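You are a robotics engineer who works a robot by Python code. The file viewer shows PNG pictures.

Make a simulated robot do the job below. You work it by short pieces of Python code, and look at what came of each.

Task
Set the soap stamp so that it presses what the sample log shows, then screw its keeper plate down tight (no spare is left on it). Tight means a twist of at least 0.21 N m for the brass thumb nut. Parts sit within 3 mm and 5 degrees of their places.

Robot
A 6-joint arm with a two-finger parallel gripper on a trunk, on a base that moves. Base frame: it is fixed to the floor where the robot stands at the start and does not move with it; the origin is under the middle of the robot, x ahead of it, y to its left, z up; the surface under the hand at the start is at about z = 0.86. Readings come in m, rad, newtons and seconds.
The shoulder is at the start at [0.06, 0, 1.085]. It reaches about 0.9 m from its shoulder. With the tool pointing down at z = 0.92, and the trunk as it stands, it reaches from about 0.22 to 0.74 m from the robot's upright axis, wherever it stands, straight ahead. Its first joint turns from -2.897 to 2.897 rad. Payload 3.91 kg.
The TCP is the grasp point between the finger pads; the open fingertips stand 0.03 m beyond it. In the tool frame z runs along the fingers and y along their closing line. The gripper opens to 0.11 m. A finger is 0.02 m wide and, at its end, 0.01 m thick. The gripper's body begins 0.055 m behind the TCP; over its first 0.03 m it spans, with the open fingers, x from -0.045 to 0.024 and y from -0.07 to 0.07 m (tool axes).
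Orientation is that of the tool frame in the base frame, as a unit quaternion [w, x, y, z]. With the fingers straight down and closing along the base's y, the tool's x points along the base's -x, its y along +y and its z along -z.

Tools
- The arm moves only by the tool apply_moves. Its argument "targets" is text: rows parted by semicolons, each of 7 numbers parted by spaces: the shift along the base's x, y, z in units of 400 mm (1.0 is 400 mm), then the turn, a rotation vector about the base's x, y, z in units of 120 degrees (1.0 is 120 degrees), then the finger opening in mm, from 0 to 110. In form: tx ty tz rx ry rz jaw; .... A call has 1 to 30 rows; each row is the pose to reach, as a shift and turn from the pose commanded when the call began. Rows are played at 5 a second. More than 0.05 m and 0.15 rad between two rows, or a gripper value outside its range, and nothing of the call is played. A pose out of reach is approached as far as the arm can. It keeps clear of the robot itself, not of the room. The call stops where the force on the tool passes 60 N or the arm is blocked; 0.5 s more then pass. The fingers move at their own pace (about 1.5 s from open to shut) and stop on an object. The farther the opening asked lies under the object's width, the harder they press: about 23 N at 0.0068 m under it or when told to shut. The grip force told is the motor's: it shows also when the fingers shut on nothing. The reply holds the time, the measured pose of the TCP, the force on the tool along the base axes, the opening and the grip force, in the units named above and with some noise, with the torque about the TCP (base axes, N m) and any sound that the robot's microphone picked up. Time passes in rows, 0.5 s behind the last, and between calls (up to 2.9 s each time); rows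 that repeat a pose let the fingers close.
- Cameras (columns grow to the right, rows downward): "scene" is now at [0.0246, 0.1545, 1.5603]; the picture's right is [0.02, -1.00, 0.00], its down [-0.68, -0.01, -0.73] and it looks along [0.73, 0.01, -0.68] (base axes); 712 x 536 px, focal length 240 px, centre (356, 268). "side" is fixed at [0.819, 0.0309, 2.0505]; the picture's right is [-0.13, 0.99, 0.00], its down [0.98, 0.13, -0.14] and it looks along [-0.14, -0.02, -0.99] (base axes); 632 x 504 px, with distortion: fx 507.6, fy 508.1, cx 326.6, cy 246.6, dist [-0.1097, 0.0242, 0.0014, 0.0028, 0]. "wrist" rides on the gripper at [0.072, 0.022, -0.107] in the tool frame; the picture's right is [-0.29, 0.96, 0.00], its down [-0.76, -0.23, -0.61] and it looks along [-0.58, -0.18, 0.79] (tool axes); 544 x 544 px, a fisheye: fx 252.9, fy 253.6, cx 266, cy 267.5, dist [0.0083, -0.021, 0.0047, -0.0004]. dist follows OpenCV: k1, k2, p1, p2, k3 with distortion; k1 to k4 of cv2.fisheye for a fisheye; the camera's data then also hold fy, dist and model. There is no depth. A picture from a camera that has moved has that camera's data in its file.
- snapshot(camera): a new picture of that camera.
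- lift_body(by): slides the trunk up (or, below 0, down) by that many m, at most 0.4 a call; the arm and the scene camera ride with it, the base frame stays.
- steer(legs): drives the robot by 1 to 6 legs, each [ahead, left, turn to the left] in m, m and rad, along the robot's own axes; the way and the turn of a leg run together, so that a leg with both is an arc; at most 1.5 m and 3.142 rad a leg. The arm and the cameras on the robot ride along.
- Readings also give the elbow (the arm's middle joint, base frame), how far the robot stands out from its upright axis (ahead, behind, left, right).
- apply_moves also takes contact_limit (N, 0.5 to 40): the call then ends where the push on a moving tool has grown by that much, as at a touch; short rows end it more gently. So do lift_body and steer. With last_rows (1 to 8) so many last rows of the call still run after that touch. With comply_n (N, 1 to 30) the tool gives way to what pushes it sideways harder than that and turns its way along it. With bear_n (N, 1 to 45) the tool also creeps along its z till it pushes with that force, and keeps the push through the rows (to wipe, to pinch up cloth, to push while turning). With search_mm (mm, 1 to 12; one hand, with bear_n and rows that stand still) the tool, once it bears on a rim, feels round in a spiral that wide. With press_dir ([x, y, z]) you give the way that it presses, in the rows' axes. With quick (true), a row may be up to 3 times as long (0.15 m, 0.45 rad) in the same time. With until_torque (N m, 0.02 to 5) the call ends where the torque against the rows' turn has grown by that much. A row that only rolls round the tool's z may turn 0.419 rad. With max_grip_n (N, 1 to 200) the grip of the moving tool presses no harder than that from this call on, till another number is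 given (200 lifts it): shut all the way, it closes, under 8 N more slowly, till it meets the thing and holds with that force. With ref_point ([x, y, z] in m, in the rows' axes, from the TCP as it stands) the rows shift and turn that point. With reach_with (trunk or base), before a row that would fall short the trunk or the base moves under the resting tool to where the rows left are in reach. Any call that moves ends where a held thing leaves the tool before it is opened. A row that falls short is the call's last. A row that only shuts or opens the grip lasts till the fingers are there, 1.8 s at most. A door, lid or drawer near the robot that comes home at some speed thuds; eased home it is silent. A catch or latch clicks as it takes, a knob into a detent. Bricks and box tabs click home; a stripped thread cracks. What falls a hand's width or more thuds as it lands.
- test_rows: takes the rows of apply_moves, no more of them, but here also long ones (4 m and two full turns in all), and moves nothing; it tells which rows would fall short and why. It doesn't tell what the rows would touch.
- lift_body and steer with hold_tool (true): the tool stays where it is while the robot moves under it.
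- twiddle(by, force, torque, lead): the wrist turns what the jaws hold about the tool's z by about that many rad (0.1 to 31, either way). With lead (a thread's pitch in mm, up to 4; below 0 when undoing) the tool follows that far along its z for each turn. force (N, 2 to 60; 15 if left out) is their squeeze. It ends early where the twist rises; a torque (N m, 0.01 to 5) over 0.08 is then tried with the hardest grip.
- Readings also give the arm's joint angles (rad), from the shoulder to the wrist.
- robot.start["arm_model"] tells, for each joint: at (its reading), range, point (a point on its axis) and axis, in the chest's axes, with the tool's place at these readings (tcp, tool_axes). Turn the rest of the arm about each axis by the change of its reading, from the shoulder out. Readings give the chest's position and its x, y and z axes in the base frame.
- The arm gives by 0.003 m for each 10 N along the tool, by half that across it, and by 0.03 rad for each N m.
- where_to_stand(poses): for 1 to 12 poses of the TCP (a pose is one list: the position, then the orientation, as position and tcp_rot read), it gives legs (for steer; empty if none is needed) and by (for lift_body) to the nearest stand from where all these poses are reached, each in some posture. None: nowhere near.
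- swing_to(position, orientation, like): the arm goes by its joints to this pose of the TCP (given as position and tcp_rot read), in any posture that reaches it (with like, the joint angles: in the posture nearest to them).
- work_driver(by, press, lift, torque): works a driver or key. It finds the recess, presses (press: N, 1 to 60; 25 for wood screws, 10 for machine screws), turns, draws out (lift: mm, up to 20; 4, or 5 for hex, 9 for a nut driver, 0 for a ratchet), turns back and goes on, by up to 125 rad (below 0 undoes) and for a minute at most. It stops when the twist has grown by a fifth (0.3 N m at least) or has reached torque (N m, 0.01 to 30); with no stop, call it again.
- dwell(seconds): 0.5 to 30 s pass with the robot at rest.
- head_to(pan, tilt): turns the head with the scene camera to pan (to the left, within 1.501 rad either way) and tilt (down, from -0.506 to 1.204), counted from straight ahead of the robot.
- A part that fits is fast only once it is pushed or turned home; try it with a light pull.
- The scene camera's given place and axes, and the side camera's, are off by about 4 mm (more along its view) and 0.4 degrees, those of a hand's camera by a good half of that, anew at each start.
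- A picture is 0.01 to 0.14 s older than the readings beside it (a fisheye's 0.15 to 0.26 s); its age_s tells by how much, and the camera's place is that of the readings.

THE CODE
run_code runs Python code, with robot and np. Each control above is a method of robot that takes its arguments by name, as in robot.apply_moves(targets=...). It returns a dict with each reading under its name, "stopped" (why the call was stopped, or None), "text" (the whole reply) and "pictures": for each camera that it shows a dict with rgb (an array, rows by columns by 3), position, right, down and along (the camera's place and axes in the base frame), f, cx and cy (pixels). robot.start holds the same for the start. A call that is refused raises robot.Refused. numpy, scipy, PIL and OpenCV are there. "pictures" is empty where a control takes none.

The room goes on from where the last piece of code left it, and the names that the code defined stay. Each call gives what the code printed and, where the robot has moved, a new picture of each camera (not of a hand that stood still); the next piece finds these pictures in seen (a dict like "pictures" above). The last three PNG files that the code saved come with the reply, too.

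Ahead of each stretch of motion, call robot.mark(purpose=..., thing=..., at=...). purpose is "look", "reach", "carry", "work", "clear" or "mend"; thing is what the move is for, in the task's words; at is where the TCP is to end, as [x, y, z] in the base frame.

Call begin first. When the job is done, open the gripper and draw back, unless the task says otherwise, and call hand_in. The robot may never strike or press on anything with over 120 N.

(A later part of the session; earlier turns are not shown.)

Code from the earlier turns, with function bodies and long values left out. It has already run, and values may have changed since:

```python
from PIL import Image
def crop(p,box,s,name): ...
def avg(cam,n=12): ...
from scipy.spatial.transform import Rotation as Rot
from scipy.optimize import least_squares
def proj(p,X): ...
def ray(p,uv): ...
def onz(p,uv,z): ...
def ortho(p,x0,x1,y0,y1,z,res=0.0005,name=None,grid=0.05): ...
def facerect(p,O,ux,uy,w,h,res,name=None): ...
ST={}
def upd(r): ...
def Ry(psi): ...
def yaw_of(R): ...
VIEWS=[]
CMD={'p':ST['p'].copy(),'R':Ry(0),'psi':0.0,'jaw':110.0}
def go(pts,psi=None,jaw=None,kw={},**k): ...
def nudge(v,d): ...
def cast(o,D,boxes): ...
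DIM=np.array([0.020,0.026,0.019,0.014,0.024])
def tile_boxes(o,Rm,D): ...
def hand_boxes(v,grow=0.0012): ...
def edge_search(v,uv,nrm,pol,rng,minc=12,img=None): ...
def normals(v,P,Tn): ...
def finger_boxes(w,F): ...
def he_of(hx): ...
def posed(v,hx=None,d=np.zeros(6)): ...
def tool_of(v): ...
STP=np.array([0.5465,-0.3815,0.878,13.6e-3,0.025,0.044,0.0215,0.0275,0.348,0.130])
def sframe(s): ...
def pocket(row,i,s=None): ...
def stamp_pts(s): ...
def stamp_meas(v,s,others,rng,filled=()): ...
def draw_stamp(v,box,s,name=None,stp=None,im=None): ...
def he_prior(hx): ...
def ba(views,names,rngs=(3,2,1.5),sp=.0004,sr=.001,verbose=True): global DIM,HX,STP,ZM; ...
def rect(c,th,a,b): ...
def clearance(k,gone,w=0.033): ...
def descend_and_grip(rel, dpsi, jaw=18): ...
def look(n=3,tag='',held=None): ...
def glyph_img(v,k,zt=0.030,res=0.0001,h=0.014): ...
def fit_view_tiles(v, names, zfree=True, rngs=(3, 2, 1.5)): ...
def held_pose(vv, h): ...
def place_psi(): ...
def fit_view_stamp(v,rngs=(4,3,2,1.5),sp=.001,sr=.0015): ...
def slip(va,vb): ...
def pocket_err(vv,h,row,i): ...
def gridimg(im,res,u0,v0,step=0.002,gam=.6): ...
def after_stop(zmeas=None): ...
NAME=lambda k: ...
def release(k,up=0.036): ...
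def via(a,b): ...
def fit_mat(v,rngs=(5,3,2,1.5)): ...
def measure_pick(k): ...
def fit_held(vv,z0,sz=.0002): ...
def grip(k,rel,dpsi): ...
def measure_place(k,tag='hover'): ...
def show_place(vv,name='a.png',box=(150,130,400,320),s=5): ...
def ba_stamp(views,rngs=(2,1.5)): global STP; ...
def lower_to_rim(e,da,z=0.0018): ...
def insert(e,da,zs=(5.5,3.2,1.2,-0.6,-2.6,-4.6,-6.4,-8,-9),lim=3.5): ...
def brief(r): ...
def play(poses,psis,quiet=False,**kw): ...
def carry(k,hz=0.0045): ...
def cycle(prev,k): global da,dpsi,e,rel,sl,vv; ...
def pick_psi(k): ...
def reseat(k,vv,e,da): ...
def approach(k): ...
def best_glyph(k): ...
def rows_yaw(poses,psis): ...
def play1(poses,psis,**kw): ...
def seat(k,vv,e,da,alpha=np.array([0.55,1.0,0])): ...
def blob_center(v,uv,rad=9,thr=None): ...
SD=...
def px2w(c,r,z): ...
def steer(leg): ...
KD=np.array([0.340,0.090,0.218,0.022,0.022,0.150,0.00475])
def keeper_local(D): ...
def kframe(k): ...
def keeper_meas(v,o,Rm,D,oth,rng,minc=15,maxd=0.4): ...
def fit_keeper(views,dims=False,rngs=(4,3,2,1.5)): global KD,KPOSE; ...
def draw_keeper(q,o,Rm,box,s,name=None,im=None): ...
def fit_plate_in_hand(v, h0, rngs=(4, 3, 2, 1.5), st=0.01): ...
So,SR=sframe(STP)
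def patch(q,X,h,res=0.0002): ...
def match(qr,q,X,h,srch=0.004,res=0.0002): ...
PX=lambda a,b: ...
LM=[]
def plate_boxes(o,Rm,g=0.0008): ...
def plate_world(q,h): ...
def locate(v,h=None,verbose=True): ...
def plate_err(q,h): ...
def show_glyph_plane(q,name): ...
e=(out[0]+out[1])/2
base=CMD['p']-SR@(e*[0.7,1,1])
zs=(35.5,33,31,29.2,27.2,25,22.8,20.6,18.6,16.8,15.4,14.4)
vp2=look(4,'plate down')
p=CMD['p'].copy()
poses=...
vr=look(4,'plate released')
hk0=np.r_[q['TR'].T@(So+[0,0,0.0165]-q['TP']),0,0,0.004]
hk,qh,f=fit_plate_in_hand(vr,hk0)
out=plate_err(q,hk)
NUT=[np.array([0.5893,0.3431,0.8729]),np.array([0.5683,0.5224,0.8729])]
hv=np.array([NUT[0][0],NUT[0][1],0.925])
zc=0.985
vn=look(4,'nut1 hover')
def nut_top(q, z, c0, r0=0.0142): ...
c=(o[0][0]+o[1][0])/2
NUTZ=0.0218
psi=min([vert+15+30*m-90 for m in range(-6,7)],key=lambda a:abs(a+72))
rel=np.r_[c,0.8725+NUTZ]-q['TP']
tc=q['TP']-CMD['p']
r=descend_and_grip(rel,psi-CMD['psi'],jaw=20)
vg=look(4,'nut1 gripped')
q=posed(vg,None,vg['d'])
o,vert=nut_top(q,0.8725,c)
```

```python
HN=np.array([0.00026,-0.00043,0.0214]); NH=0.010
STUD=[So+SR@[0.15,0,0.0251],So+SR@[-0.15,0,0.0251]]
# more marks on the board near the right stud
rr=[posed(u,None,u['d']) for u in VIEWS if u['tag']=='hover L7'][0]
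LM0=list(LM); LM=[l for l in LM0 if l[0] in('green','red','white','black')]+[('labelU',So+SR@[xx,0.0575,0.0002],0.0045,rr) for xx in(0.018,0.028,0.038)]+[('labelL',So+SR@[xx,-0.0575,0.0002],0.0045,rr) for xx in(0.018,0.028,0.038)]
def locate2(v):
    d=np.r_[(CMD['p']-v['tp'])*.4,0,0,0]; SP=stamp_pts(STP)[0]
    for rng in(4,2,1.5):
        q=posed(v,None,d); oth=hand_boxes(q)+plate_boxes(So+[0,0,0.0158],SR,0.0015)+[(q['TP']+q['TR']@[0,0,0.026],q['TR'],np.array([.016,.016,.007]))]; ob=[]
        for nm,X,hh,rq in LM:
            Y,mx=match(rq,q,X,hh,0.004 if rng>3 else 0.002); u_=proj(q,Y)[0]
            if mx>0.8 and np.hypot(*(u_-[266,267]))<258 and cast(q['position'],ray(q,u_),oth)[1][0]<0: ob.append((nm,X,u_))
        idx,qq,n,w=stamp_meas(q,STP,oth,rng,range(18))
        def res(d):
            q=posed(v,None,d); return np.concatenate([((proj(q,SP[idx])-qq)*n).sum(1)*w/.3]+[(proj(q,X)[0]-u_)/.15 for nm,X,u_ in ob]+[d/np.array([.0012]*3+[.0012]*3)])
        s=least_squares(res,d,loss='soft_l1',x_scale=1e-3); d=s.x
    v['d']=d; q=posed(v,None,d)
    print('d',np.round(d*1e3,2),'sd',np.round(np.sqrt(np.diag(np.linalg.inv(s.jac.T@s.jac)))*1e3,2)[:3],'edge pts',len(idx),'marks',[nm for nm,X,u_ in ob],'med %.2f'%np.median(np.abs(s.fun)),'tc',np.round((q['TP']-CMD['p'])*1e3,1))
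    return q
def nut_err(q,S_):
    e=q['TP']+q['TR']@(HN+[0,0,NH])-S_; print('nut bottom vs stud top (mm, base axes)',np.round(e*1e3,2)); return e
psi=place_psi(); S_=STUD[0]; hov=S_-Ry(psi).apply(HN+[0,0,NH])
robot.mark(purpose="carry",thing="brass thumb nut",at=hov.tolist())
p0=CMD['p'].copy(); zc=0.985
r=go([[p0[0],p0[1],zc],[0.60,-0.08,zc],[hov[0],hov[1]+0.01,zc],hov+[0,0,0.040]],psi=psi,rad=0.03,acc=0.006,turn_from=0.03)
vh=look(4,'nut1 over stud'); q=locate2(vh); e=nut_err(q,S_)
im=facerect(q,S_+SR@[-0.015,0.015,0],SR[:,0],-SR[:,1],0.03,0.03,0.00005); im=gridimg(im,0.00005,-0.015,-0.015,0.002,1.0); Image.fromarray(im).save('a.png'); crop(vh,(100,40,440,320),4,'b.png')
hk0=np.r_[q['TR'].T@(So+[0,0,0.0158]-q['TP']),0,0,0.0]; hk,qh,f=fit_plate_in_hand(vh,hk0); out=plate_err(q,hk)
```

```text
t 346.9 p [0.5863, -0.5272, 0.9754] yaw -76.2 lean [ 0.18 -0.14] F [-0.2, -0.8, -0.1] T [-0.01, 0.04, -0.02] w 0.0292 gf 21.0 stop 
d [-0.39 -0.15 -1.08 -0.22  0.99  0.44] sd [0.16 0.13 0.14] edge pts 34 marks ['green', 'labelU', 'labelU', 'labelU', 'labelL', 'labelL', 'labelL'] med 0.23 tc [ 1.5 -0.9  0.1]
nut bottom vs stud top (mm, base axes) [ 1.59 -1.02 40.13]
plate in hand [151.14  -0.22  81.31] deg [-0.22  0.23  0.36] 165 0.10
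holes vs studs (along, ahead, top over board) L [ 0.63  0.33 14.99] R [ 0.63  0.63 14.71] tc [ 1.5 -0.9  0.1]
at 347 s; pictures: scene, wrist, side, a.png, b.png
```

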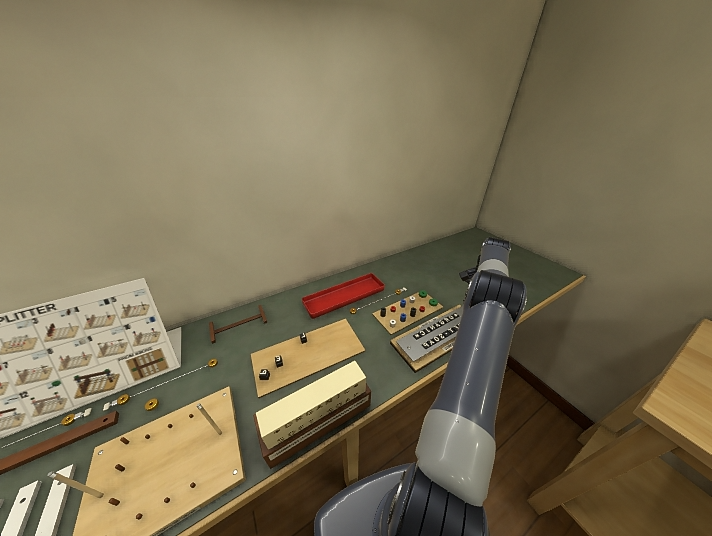

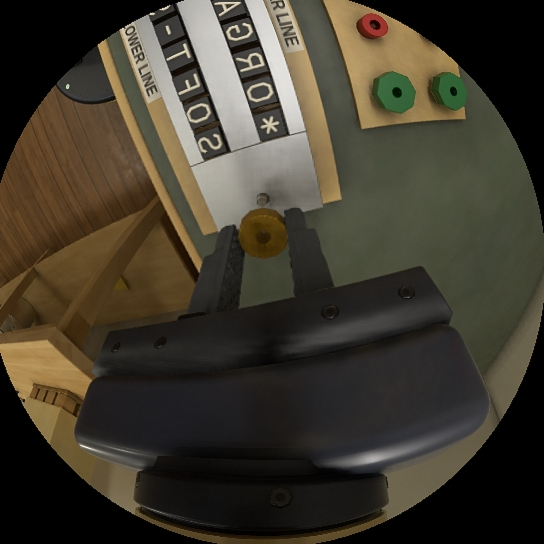

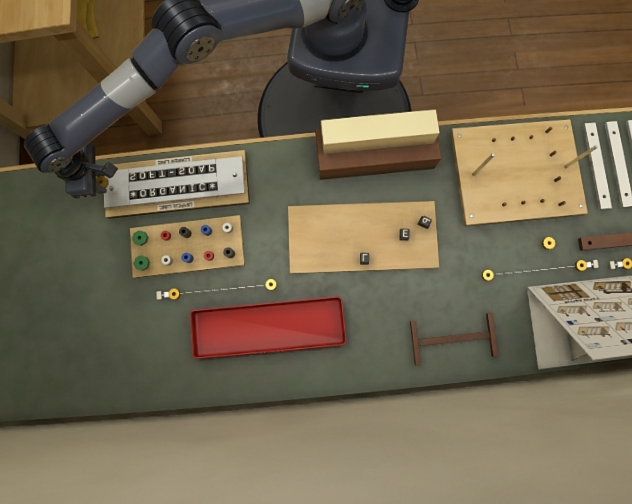

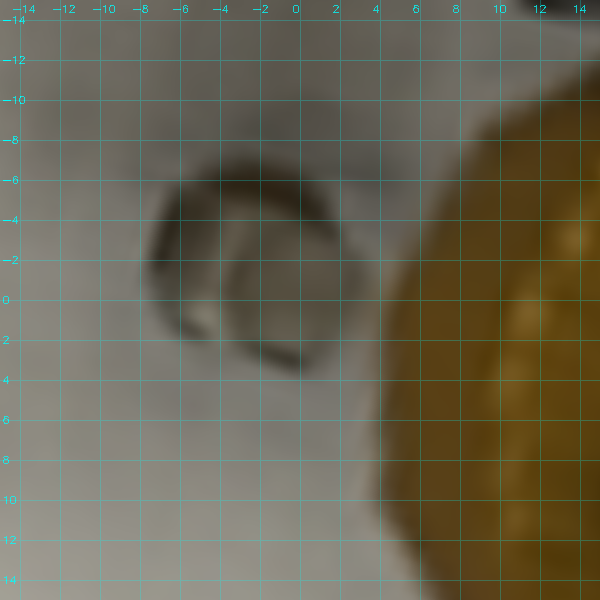

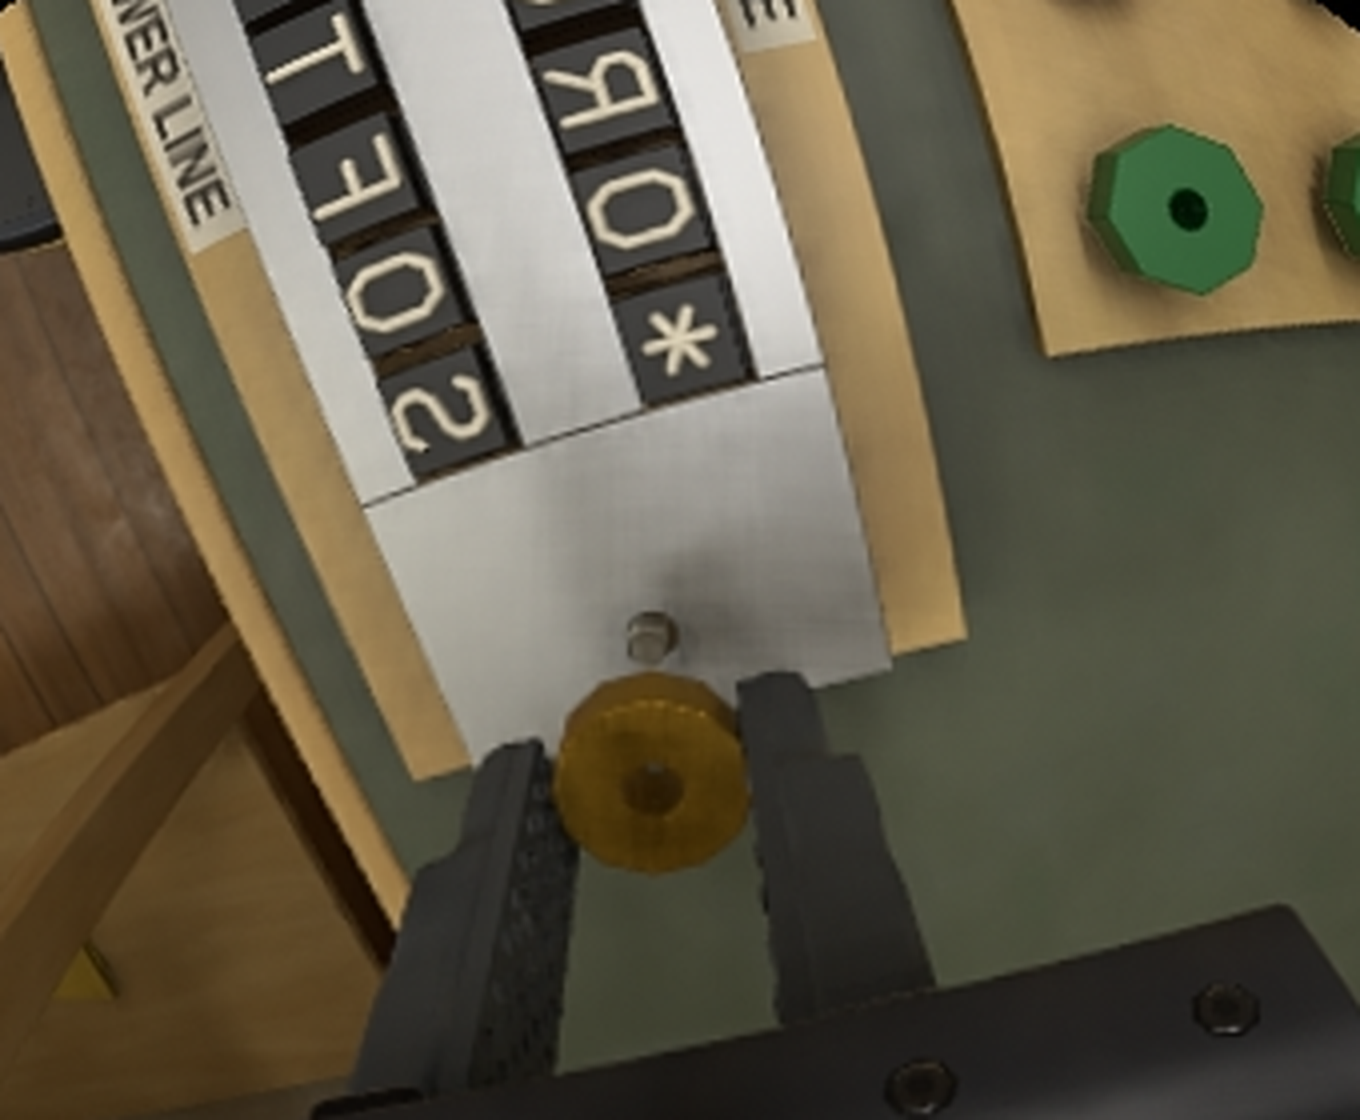

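```python
S_=STUD[0]+SR@[-0.0001,0.0003,0]; e=nut_err(q,S_); tc=q['TP']-CMD['p']
tgt=CMD['p']-e+[0,0,0.003]+np.r_[0.4*(tc[:2]-[0.0008,0]),0]
r=go([tgt+[0,0,0.015],tgt],rad=0.008,acc=0.004,vmax=0.015)
vh2=look(4,'nut1 at stud'); q=locate2(vh2); e=nut_err(q,S_)
assert np.abs(e[:2]).max()<0.0025
base=CMD['p']-e; zs=[z for z in(2.2,1.2,0.2,-0.8,-1.8,-2.8,-3.8,-4.8,-5.8) if z*1e-3<e[2]-0.0003]
r=play([(base+[0,0,z*1e-3],CMD['R'],CMD['jaw']) for z in zs],[CMD['psi']]*len(zs),contact_limit=4)
if r['stopped']: CMD['p'][2]=ST['p'][2]
vh3=look(4,'nut1 on stud'); q=locate2(vh3); e=nut_err(q,S_)
o,vert=nut_top(q,(q['TP']+q['TR']@HN)[2],q['TP']); print('nut top in tool',[q['TR'].T@(np.r_[a[0],(q['TP']+q['TR']@HN)[2]]-q['TP'])*1e3 for a in o],o[0][1])
crop(vh3,(190,160,350,290),8,'a.png')
```

```text
nut bottom vs stud top (mm, base axes) [ 1.32 -1.18 40.13]
t 348.2 p [0.5836, -0.5268, 0.9381] yaw -76.2 lean [ 0.18 -0.14] F [0.5, -0.4, -0.9] T [0.01, 0.0, -0.04] w 0.0292 gf 20.8 stop 
d [ 0.43  0.09 -0.02  0.56  0.08 -0.18] sd [0.11 0.1  0.13] edge pts 30 marks ['labelU', 'labelU', 'labelL', 'labelL', 'labelL'] med 0.14 tc [ 0.7 -1.1  1. ]
nut bottom vs stud top (mm, base axes) [-0.53 -0.53  3.89]
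t 349.6 p [0.5836, -0.5265, 0.9339] yaw -76.2 lean [ 0.11 -0.23] F [-0.8, -2.5, 0.2] T [-0.05, -0.01, -0.02] w 0.0292 gf 20.8 stop stopped in row 4: the force on the tool changed by as much as was aske
d [ 0.76  0.27  0.31  0.26 -0.28 -0.23] sd [0.11 0.09 0.12] edge pts 29 marks ['labelU', 'labelU', 'labelL', 'labelL', 'labelL'] med 0.17 tc [ 0.5 -1.1  0.3]
nut bottom vs stud top (mm, base axes) [-0.23 -0.1   0.02]
nut top in tool [array([-0.5085, -0.3604, 21.4033]), array([-0.085 , -0.2944, 21.4016])] 0.014909345103399555
at 350 s; pictures: scene, wrist, side, a.png
```

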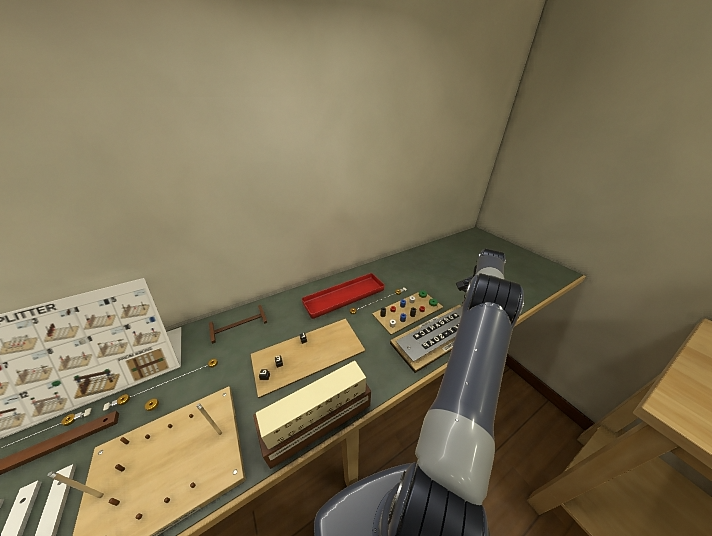

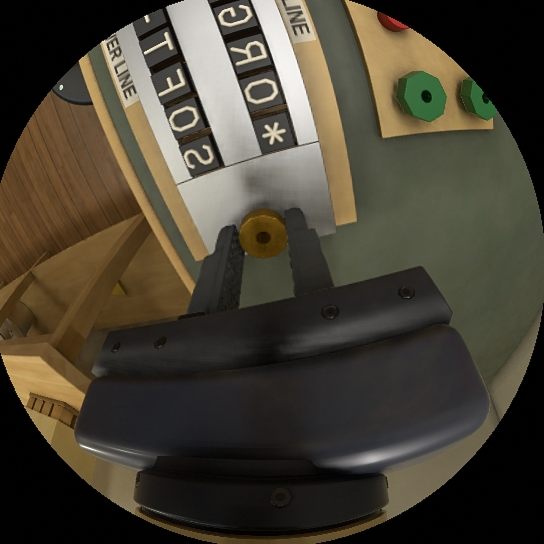

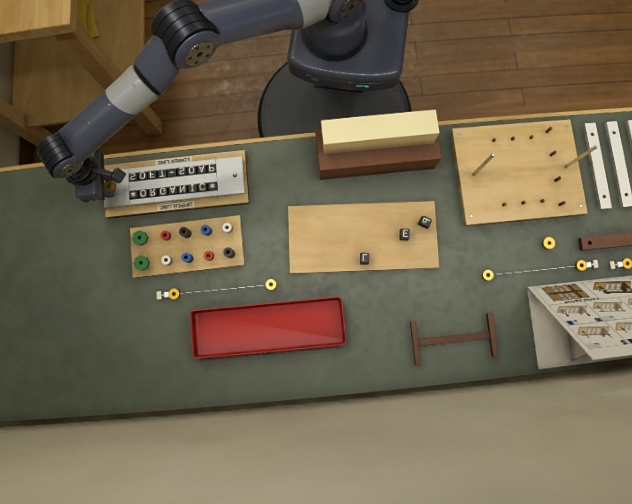

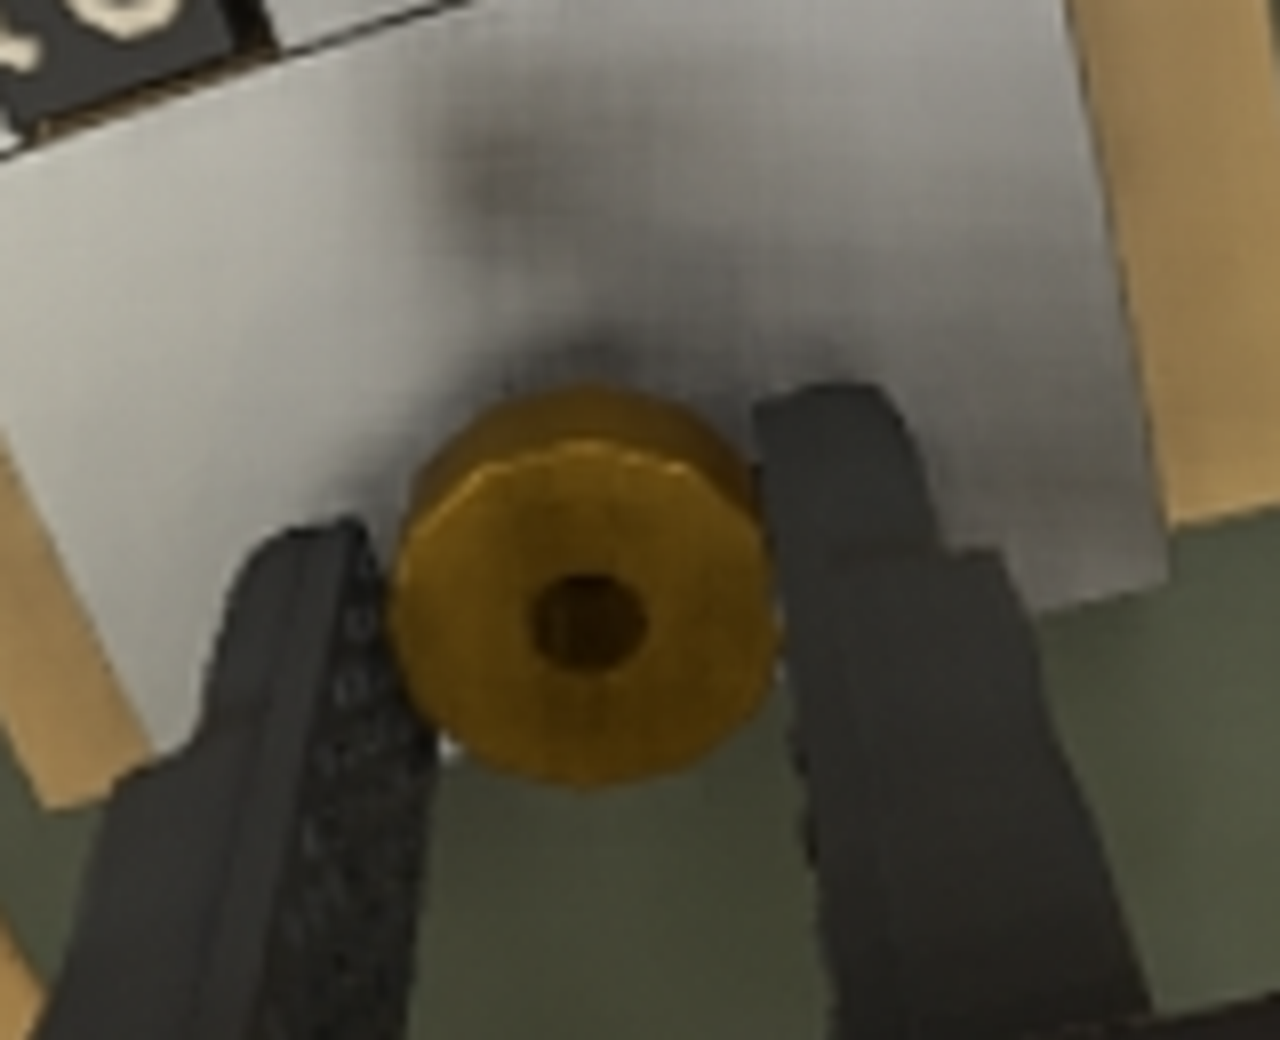

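```python
robot.mark(purpose="work",thing="brass thumb nut",at=(CMD['p']-[0,0,0.010]).tolist())
p=CMD['p']+[0,-0.0003,0]; a0=CMD['psi']; psis=[a0]+[a0-x for x in(8,24,44,64,84,104,120)]
r=play1([(p,Ry(a),CMD['jaw']) for a in psis],psis,bear_n=4,until_torque=0.15); print(r['text'])
vh4=look(4,'nut1 started'); crop(vh4,(120,60,420,320),4,'a.png')
```

```text
t 351.7 p [0.5834, -0.5263, 0.9334] yaw 163.7 lean [-0.32  0.16] F [-2.6, 0.9, 3.1] T [-0.01, 0.06, 0.02] w 0.0292 gf 21.0 stop 
time_s: 351.7
position: [0.5834, -0.5263, 0.9334]
tcp_rot: [-0.001, 0.99, -0.142, -0.003]
wrist_force: [-2.6, 0.9, 3.1]
ft_torque: [-0.01, 0.06, 0.02]
gripper_width: 0.0292
finger_force: 21.0
joint angles: [0.803, 1.253, 0.0, 0.49, -0.002, 1.403, 2.625]
elbow: [0.3561, -0.2904, 1.2285]
joints allow a turn about the tool's z of: [0.349, -5.585]
trunk travel left (down, up): [-0.525, 0.065]
robot x, y, heading: [0.0632, -0.0537, 0.001]
stands out: [0.609, 0.296, 0.296, 0.542]
chest position: [0.0647, -0.0505, 1.085]
chest axes: [[1.0, 0.0015, -0.0006], [-0.0015, 1.0, 0.0006], [0.0006, -0.0005, 1.0]]
head pan, tilt: [-0.3, 0.62]
at 352 s; pictures: scene, wrist, side, a.png
```

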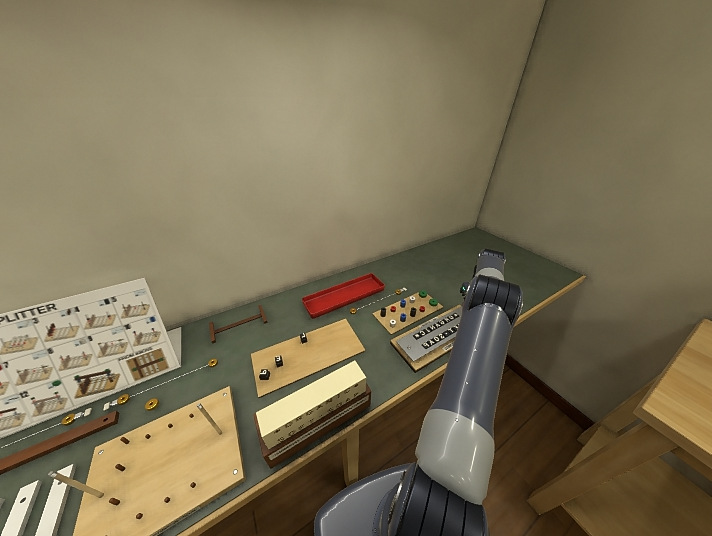

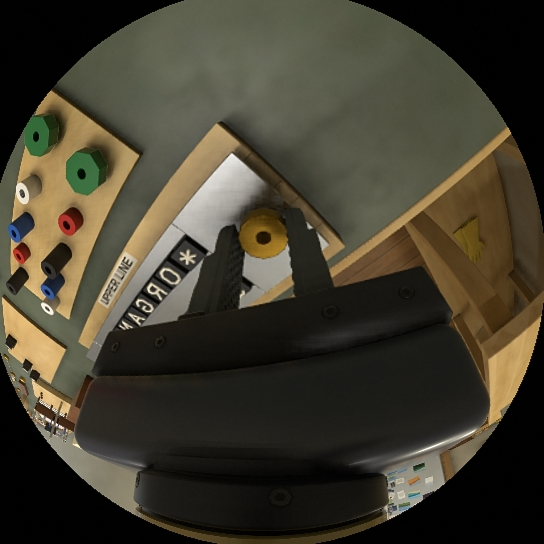

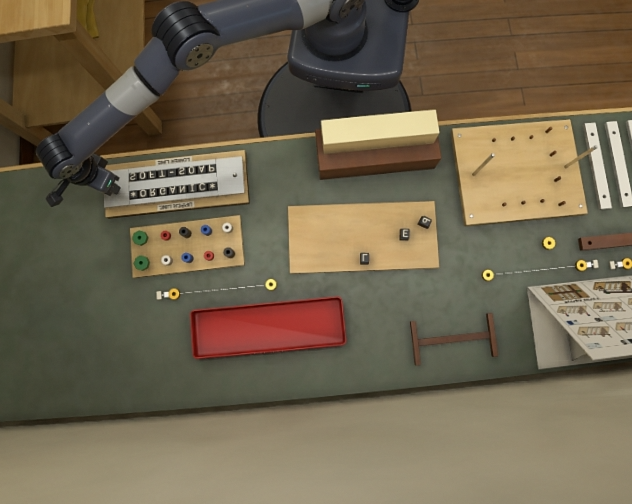

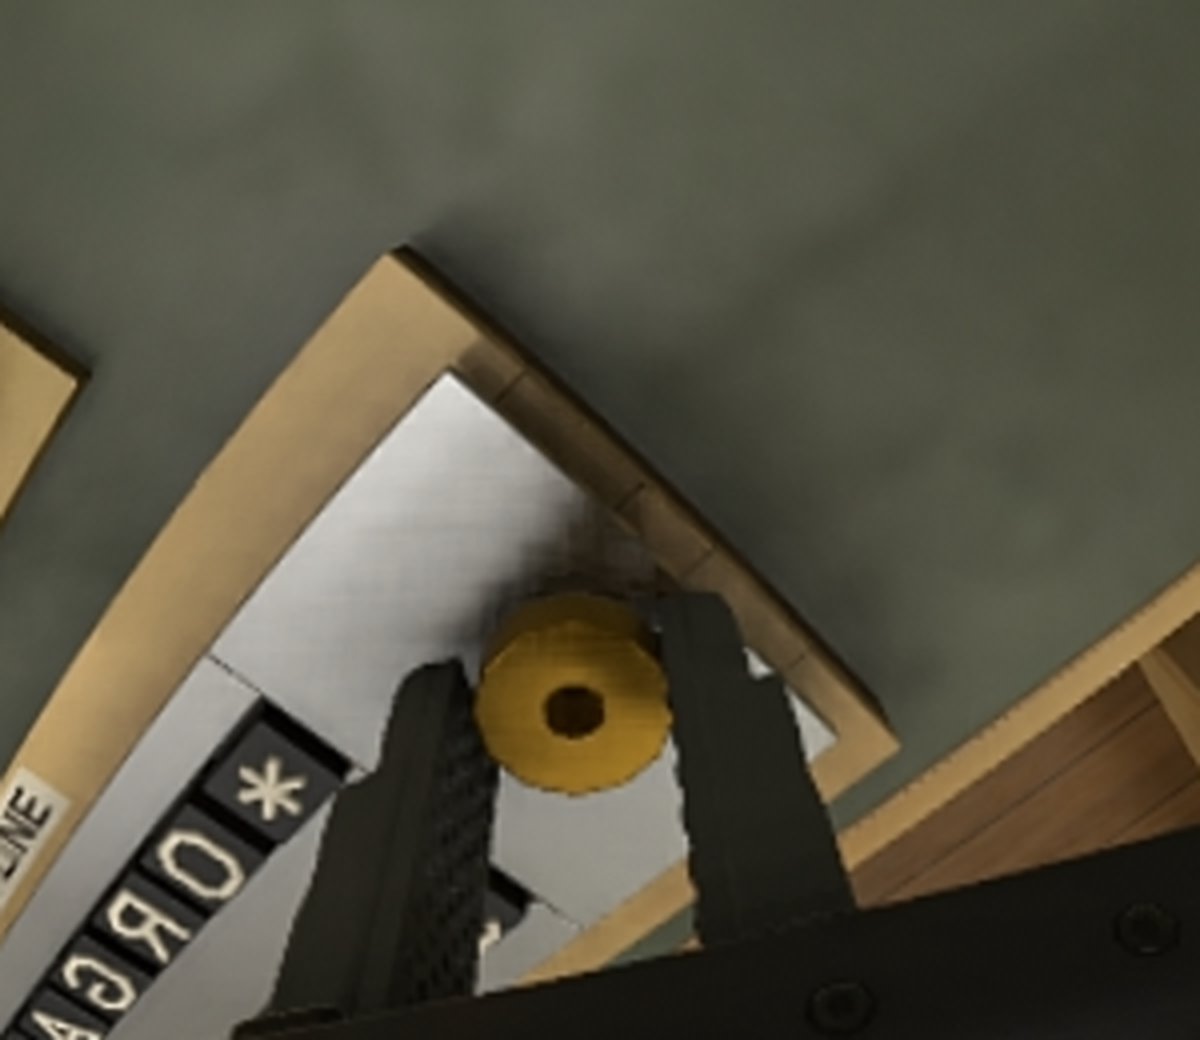

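```python
r=upd(robot.twiddle(by=12.57,force=15,lead=1.25)); print(r['text'])
def resync(): CMD.update(p=ST['p'].copy(),psi=yaw_of(ST['R']),jaw=ST['w']*1e3); CMD['R']=Ry(CMD['psi'])
def fix_psi():
    q=ST['r']['joint angles']; est=np.degrees(-q[0]-q[6])+np.degrees(ST['r']['robot x, y, heading'][2]); CMD['psi']+=360*round((est-CMD['psi'])/360)
resync(); fix_psi(); print(CMD['psi'])
vh5=look(4,'nut1 two turns'); q=locate2(vh5); crop(vh5,(120,60,420,320),4,'a.png')
```

```text
time_s: 397.5
position: [0.5835, -0.5268, 0.931]
tcp_rot: [-0.004, 0.99, -0.143, -0.007]
wrist_force: [-0.2, 0.7, 0.4]
mean force: [0.12, -0.05, 0.05]
ft_torque: [-0.02, 0.0, -0.01]
gripper_width: 0.0456
finger_force: 0.0
joint angles: [0.803, 1.265, 0.0, 0.475, -0.002, 1.419, 2.627]
elbow: [0.3566, -0.2946, 1.2203]
trunk travel left (down, up): [-0.525, 0.065]
robot x, y, heading: [0.0631, -0.0538, 0.001]
stands out: [0.61, 0.296, 0.296, 0.543]
chest position: [0.065, -0.0508, 1.0849]
chest axes: [[1.0, 0.0014, -0.0009], [-0.0014, 1.0, 0.0008], [0.0009, -0.0008, 1.0]]
head pan, tilt: [-0.3, 0.62]
fingers rolled: 12.566
strokes: 5
-196.4409593377632
d [ 0.85 -0.33  0.49 -0.37 -0.15  0.53] sd [0.12 0.23 0.28] edge pts 28 marks ['black', 'red', 'white', 'labelU', 'labelU'] med 0.28 tc [ 0.9 -0.3  0.5]
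at 398 s; pictures: scene, wrist, side, a.png
```

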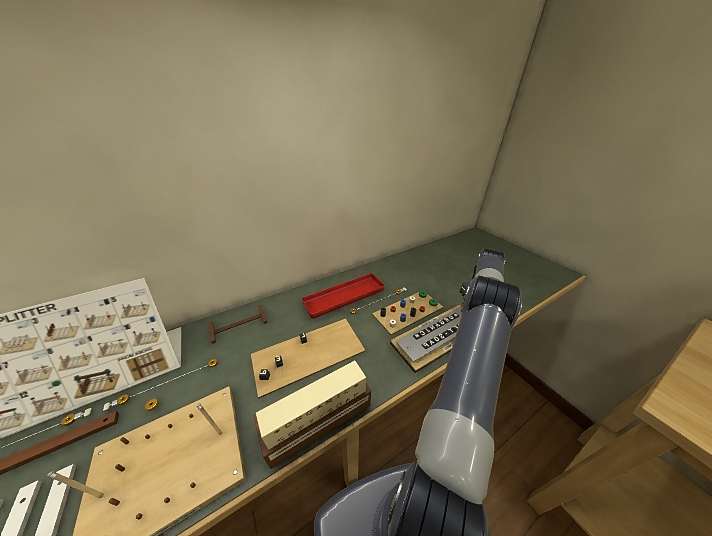

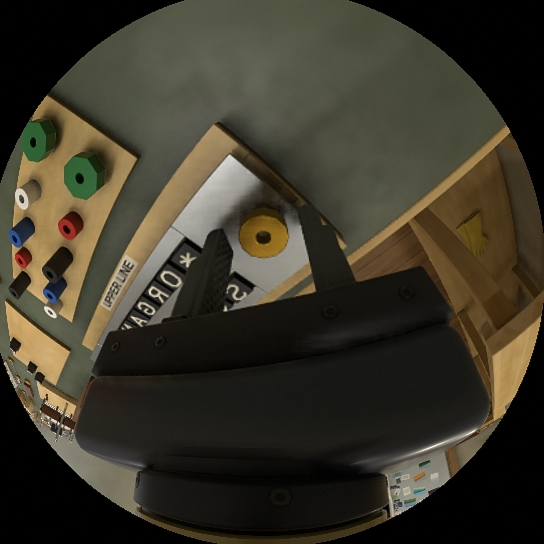

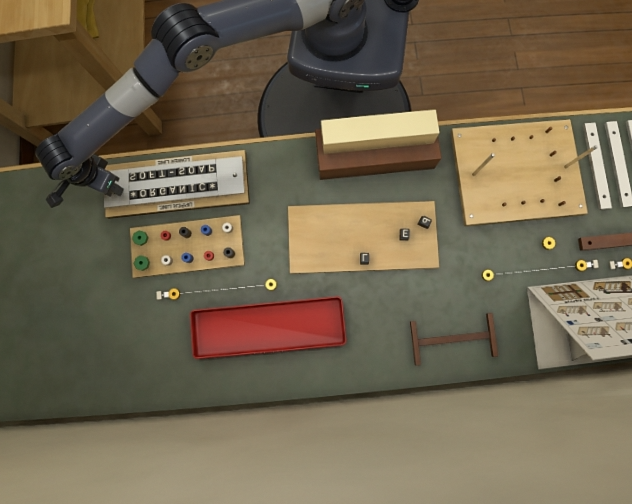

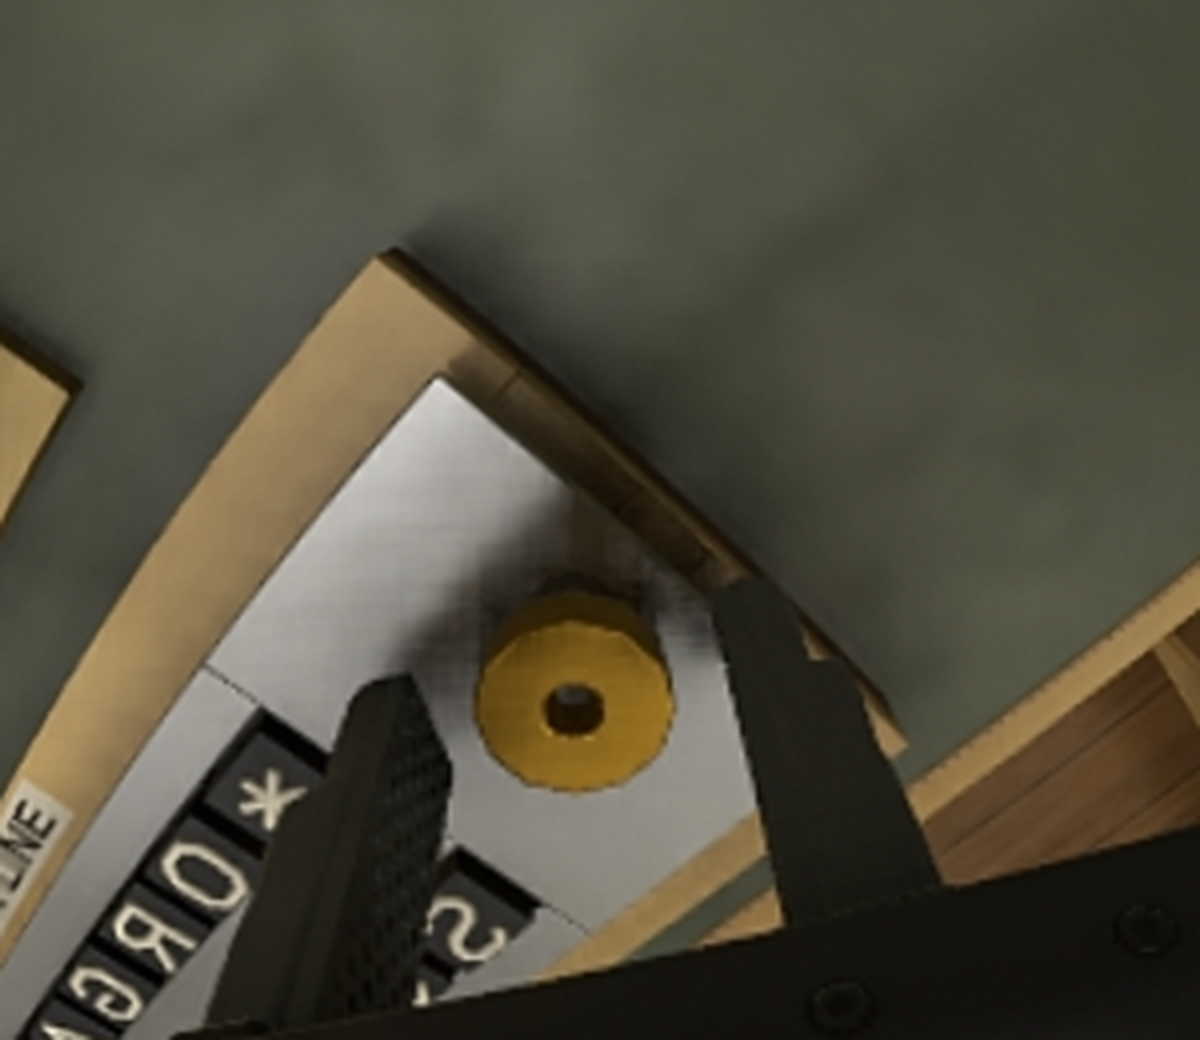

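```python
def nut_height(q,S_,z0):
    z=z0
    for it in range(3):
        o,vert=nut_top(q,z,S_); c=o[1][0]; d=ray(q,proj(q,np.r_[c,z]))[0]; t=((S_[:2]-q['position'][:2])@d[:2])/(d[:2]@d[:2]); X=q['position']+t*d; z=X[2]
    print('nut top over board %.2f mm'%((z-So[2])*1e3),'side miss %.2f'%(np.linalg.norm(X[:2]-S_[:2])*1e3),'r %.2f'%(o[0][1]*1e3),'in tool',np.round(q['TR'].T@(X-q['TP'])*1e3,1),'vertex %.1f'%vert); return z
q4=locate2(vh4); z4=nut_height(q4,S_,0.912); q5=locate2(vh5); z5=nut_height(q5,S_,0.909); print('TP z',q4['TP'][2],q5['TP'][2])
```

```text
d [ 0.76 -0.35  0.1  -0.68 -0.6  19.41] sd [0.12 0.21 0.3 ] edge pts 36 marks ['black', 'red', 'white', 'labelU', 'labelU'] med 0.50 tc [0.7 0.1 2.5]
nut top over board 34.55 mm side miss 0.32 r 13.98 in tool [-0.1 -0.2 21.3] vertex -2.5
d [ 0.85 -0.33  0.49 -0.37 -0.15  0.53] sd [0.12 0.23 0.28] edge pts 28 marks ['black', 'red', 'white', 'labelU', 'labelU'] med 0.28 tc [ 0.9 -0.3  0.5]
nut top over board 31.73 mm side miss 0.52 r 13.96 in tool [-0.3 -0.3 22.1] vertex -3.0
TP z 0.9335035532767176 0.9314907042539123
at 398 s; pictures: none, as the robot has not moved
```

```python
r=upd(robot.twiddle(by=25.13,force=15,lead=1.35)); print(r['text'])
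resync(); fix_psi()
vh6=look(4,'nut1 six turns'); q=locate2(vh6); z6=nut_height(q,S_,0.904); crop(vh6,(120,60,420,320),4,'a.png')
```

```text
time_s: 464.9
position: [0.5835, -0.5266, 0.928]
tcp_rot: [-0.003, 0.989, -0.15, -0.009]
wrist_force: [-0.3, 0.6, 0.9]
mean force: [-0.08, 0.16, 0.12]
ft_torque: [-0.03, 0.0, -0.01]
gripper_width: 0.0454
finger_force: 0.1
joint angles: [0.801, 1.271, 0.0, 0.473, -0.005, 1.414, 2.644]
elbow: [0.3592, -0.2955, 1.2184]
trunk travel left (down, up): [-0.525, 0.065]
robot x, y, heading: [0.0631, -0.0537, 0.001]
stands out: [0.61, 0.296, 0.296, 0.544]
chest position: [0.065, -0.0508, 1.0849]
chest axes: [[1.0, 0.0014, -0.0009], [-0.0014, 1.0, 0.0008], [0.0009, -0.0008, 1.0]]
head pan, tilt: [-0.3, 0.62]
fingers rolled: 18.85
strokes: 7
d [ 1.47 -0.58 -0.47 -0.43 -0.21 -0.96] sd [0.11 0.24 0.28] edge pts 26 marks ['black', 'red', 'white', 'labelU', 'labelU'] med 0.21 tc [ 1.5 -0.6 -0.5]
nut top over board 27.57 mm side miss 0.54 r 14.03 in tool [-0.8 -0.2 22.3] vertex 2.7
at 465 s; pictures: scene, wrist, side, a.png
```

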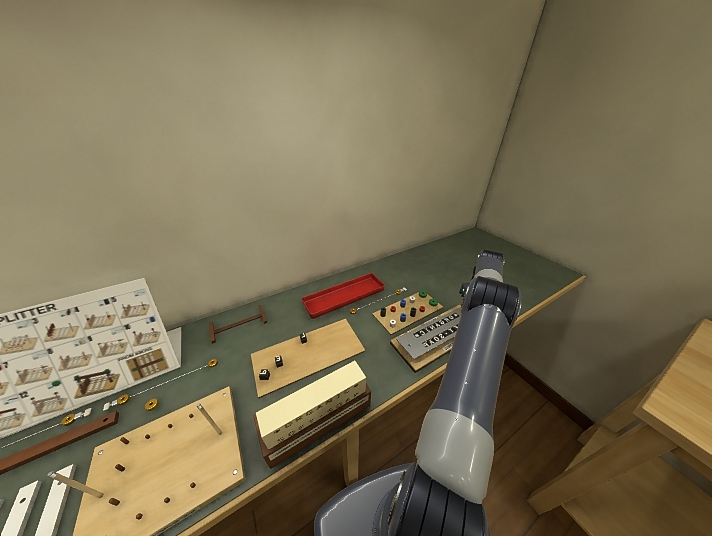

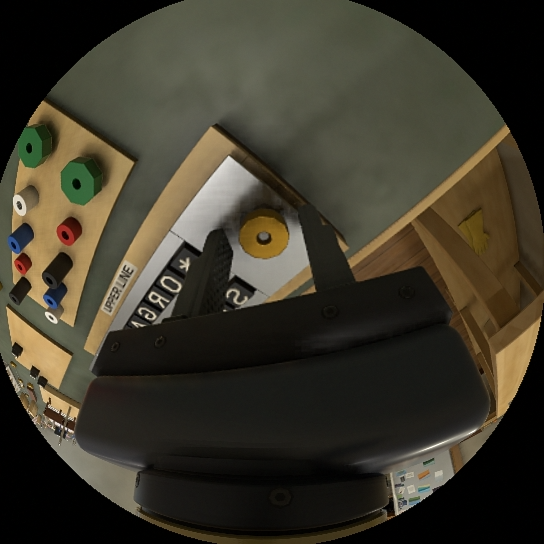

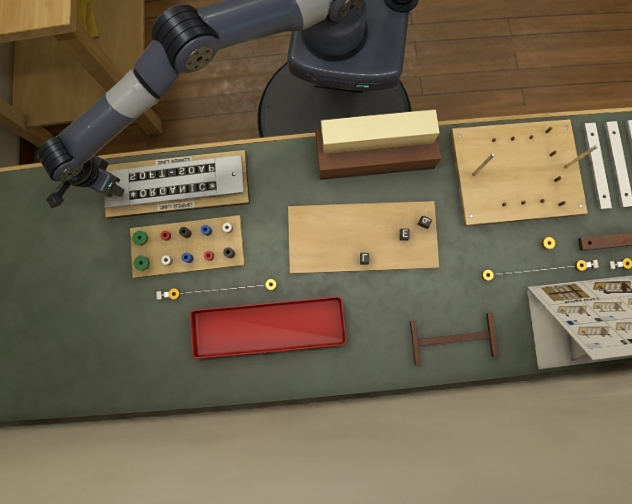

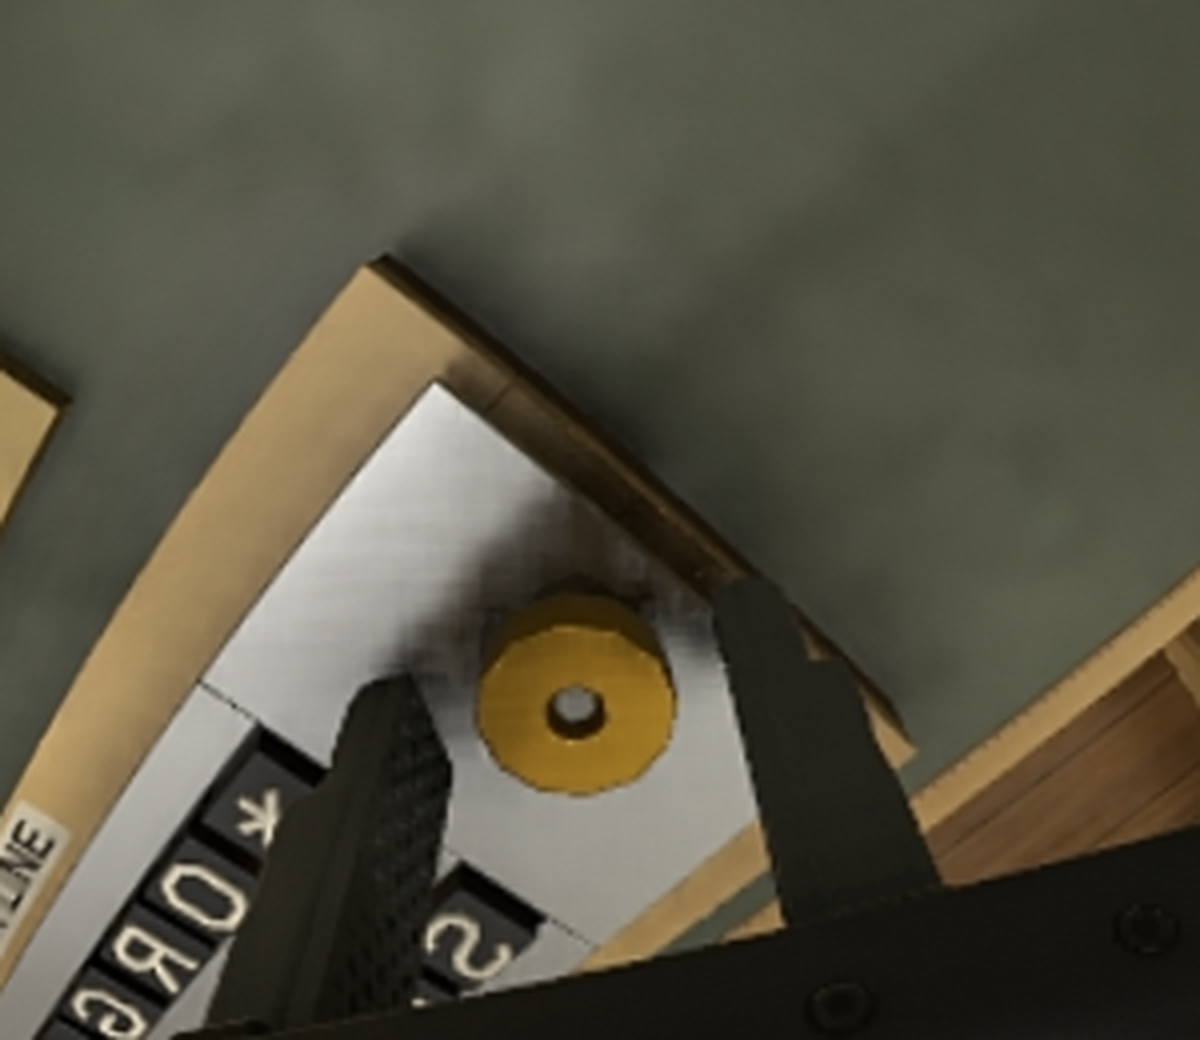

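```python
def plate_pose(v,q):
    o,Rm=So+[0,0,0.015],SR; x=np.zeros(6); fr=lambda x:(o+x[:3],Rot.from_rotvec(x[3:]).as_matrix()@Rm)
    oth=(hand_boxes(q) if 'TP' in q else [])+[b for j in range(18) for b in tile_boxes(pocket('UL'[j//9],j%9)-[0,0,.006],SR,DIM+[0,0,0,0,.002])[1:]]
    for rng in(4,3,2,1.5):
        m=keeper_meas(q,*fr(x),KD,[b for b in oth[:5]] if 'TP' in q else [],rng,maxd=2); P0=keeper_local(KD)[0]; w=m[3]*np.where((np.abs(P0[m[0],1])>0.044)|(np.abs(P0[m[0],0])>0.169),1,0.1)
        s=least_squares(lambda x:np.r_[((proj(q,fr(x)[0]+P0[m[0]]@fr(x)[1].T)-m[1])*m[2]).sum(1)*w/.4,x/np.array([.001,.001,.004,.02,.02,.004])],x,loss='soft_l1',x_scale=1e-3); x=s.x
    o,Rm=fr(x); print('plate holes',[np.round(SR.T@(o+Rm@[s*0.15,0,0]-So)*1e3,1) for s in(-1,1)],len(m[0])); return o,Rm
for u in(vh4,vh5,vh6): plate_pose(u,posed(u,None,u['d']))
sdn=nudge(avg('side',8),SD); scn=avg('scene',8)
crop(sdn,(95,140,260,225),8,'a.png'); crop(scn,(380,295,480,380),12,'b.png')
ims=[facerect(posed(u,None,u['d']),So+SR@[-0.18,0.07,0.015],SR[:,0],-SR[:,1],0.37,0.14,0.00028) for u in(vh5,vh6)]; Image.fromarray(np.concatenate(ims)).save('c.png')
```

```text
plate holes [array([-150.1,   -0. ,   15. ]), array([149.9,   0.3,  14.3])] 89
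plate holes [array([-149.8,   -0.1,   15.5]), array([150.2,   0.3,  14.4])] 77
plate holes [array([-149.1,    0. ,   18.6]), array([150.9,   0.4,  13. ])] 79
at 465 s; pictures: a.png, b.png, c.png
```

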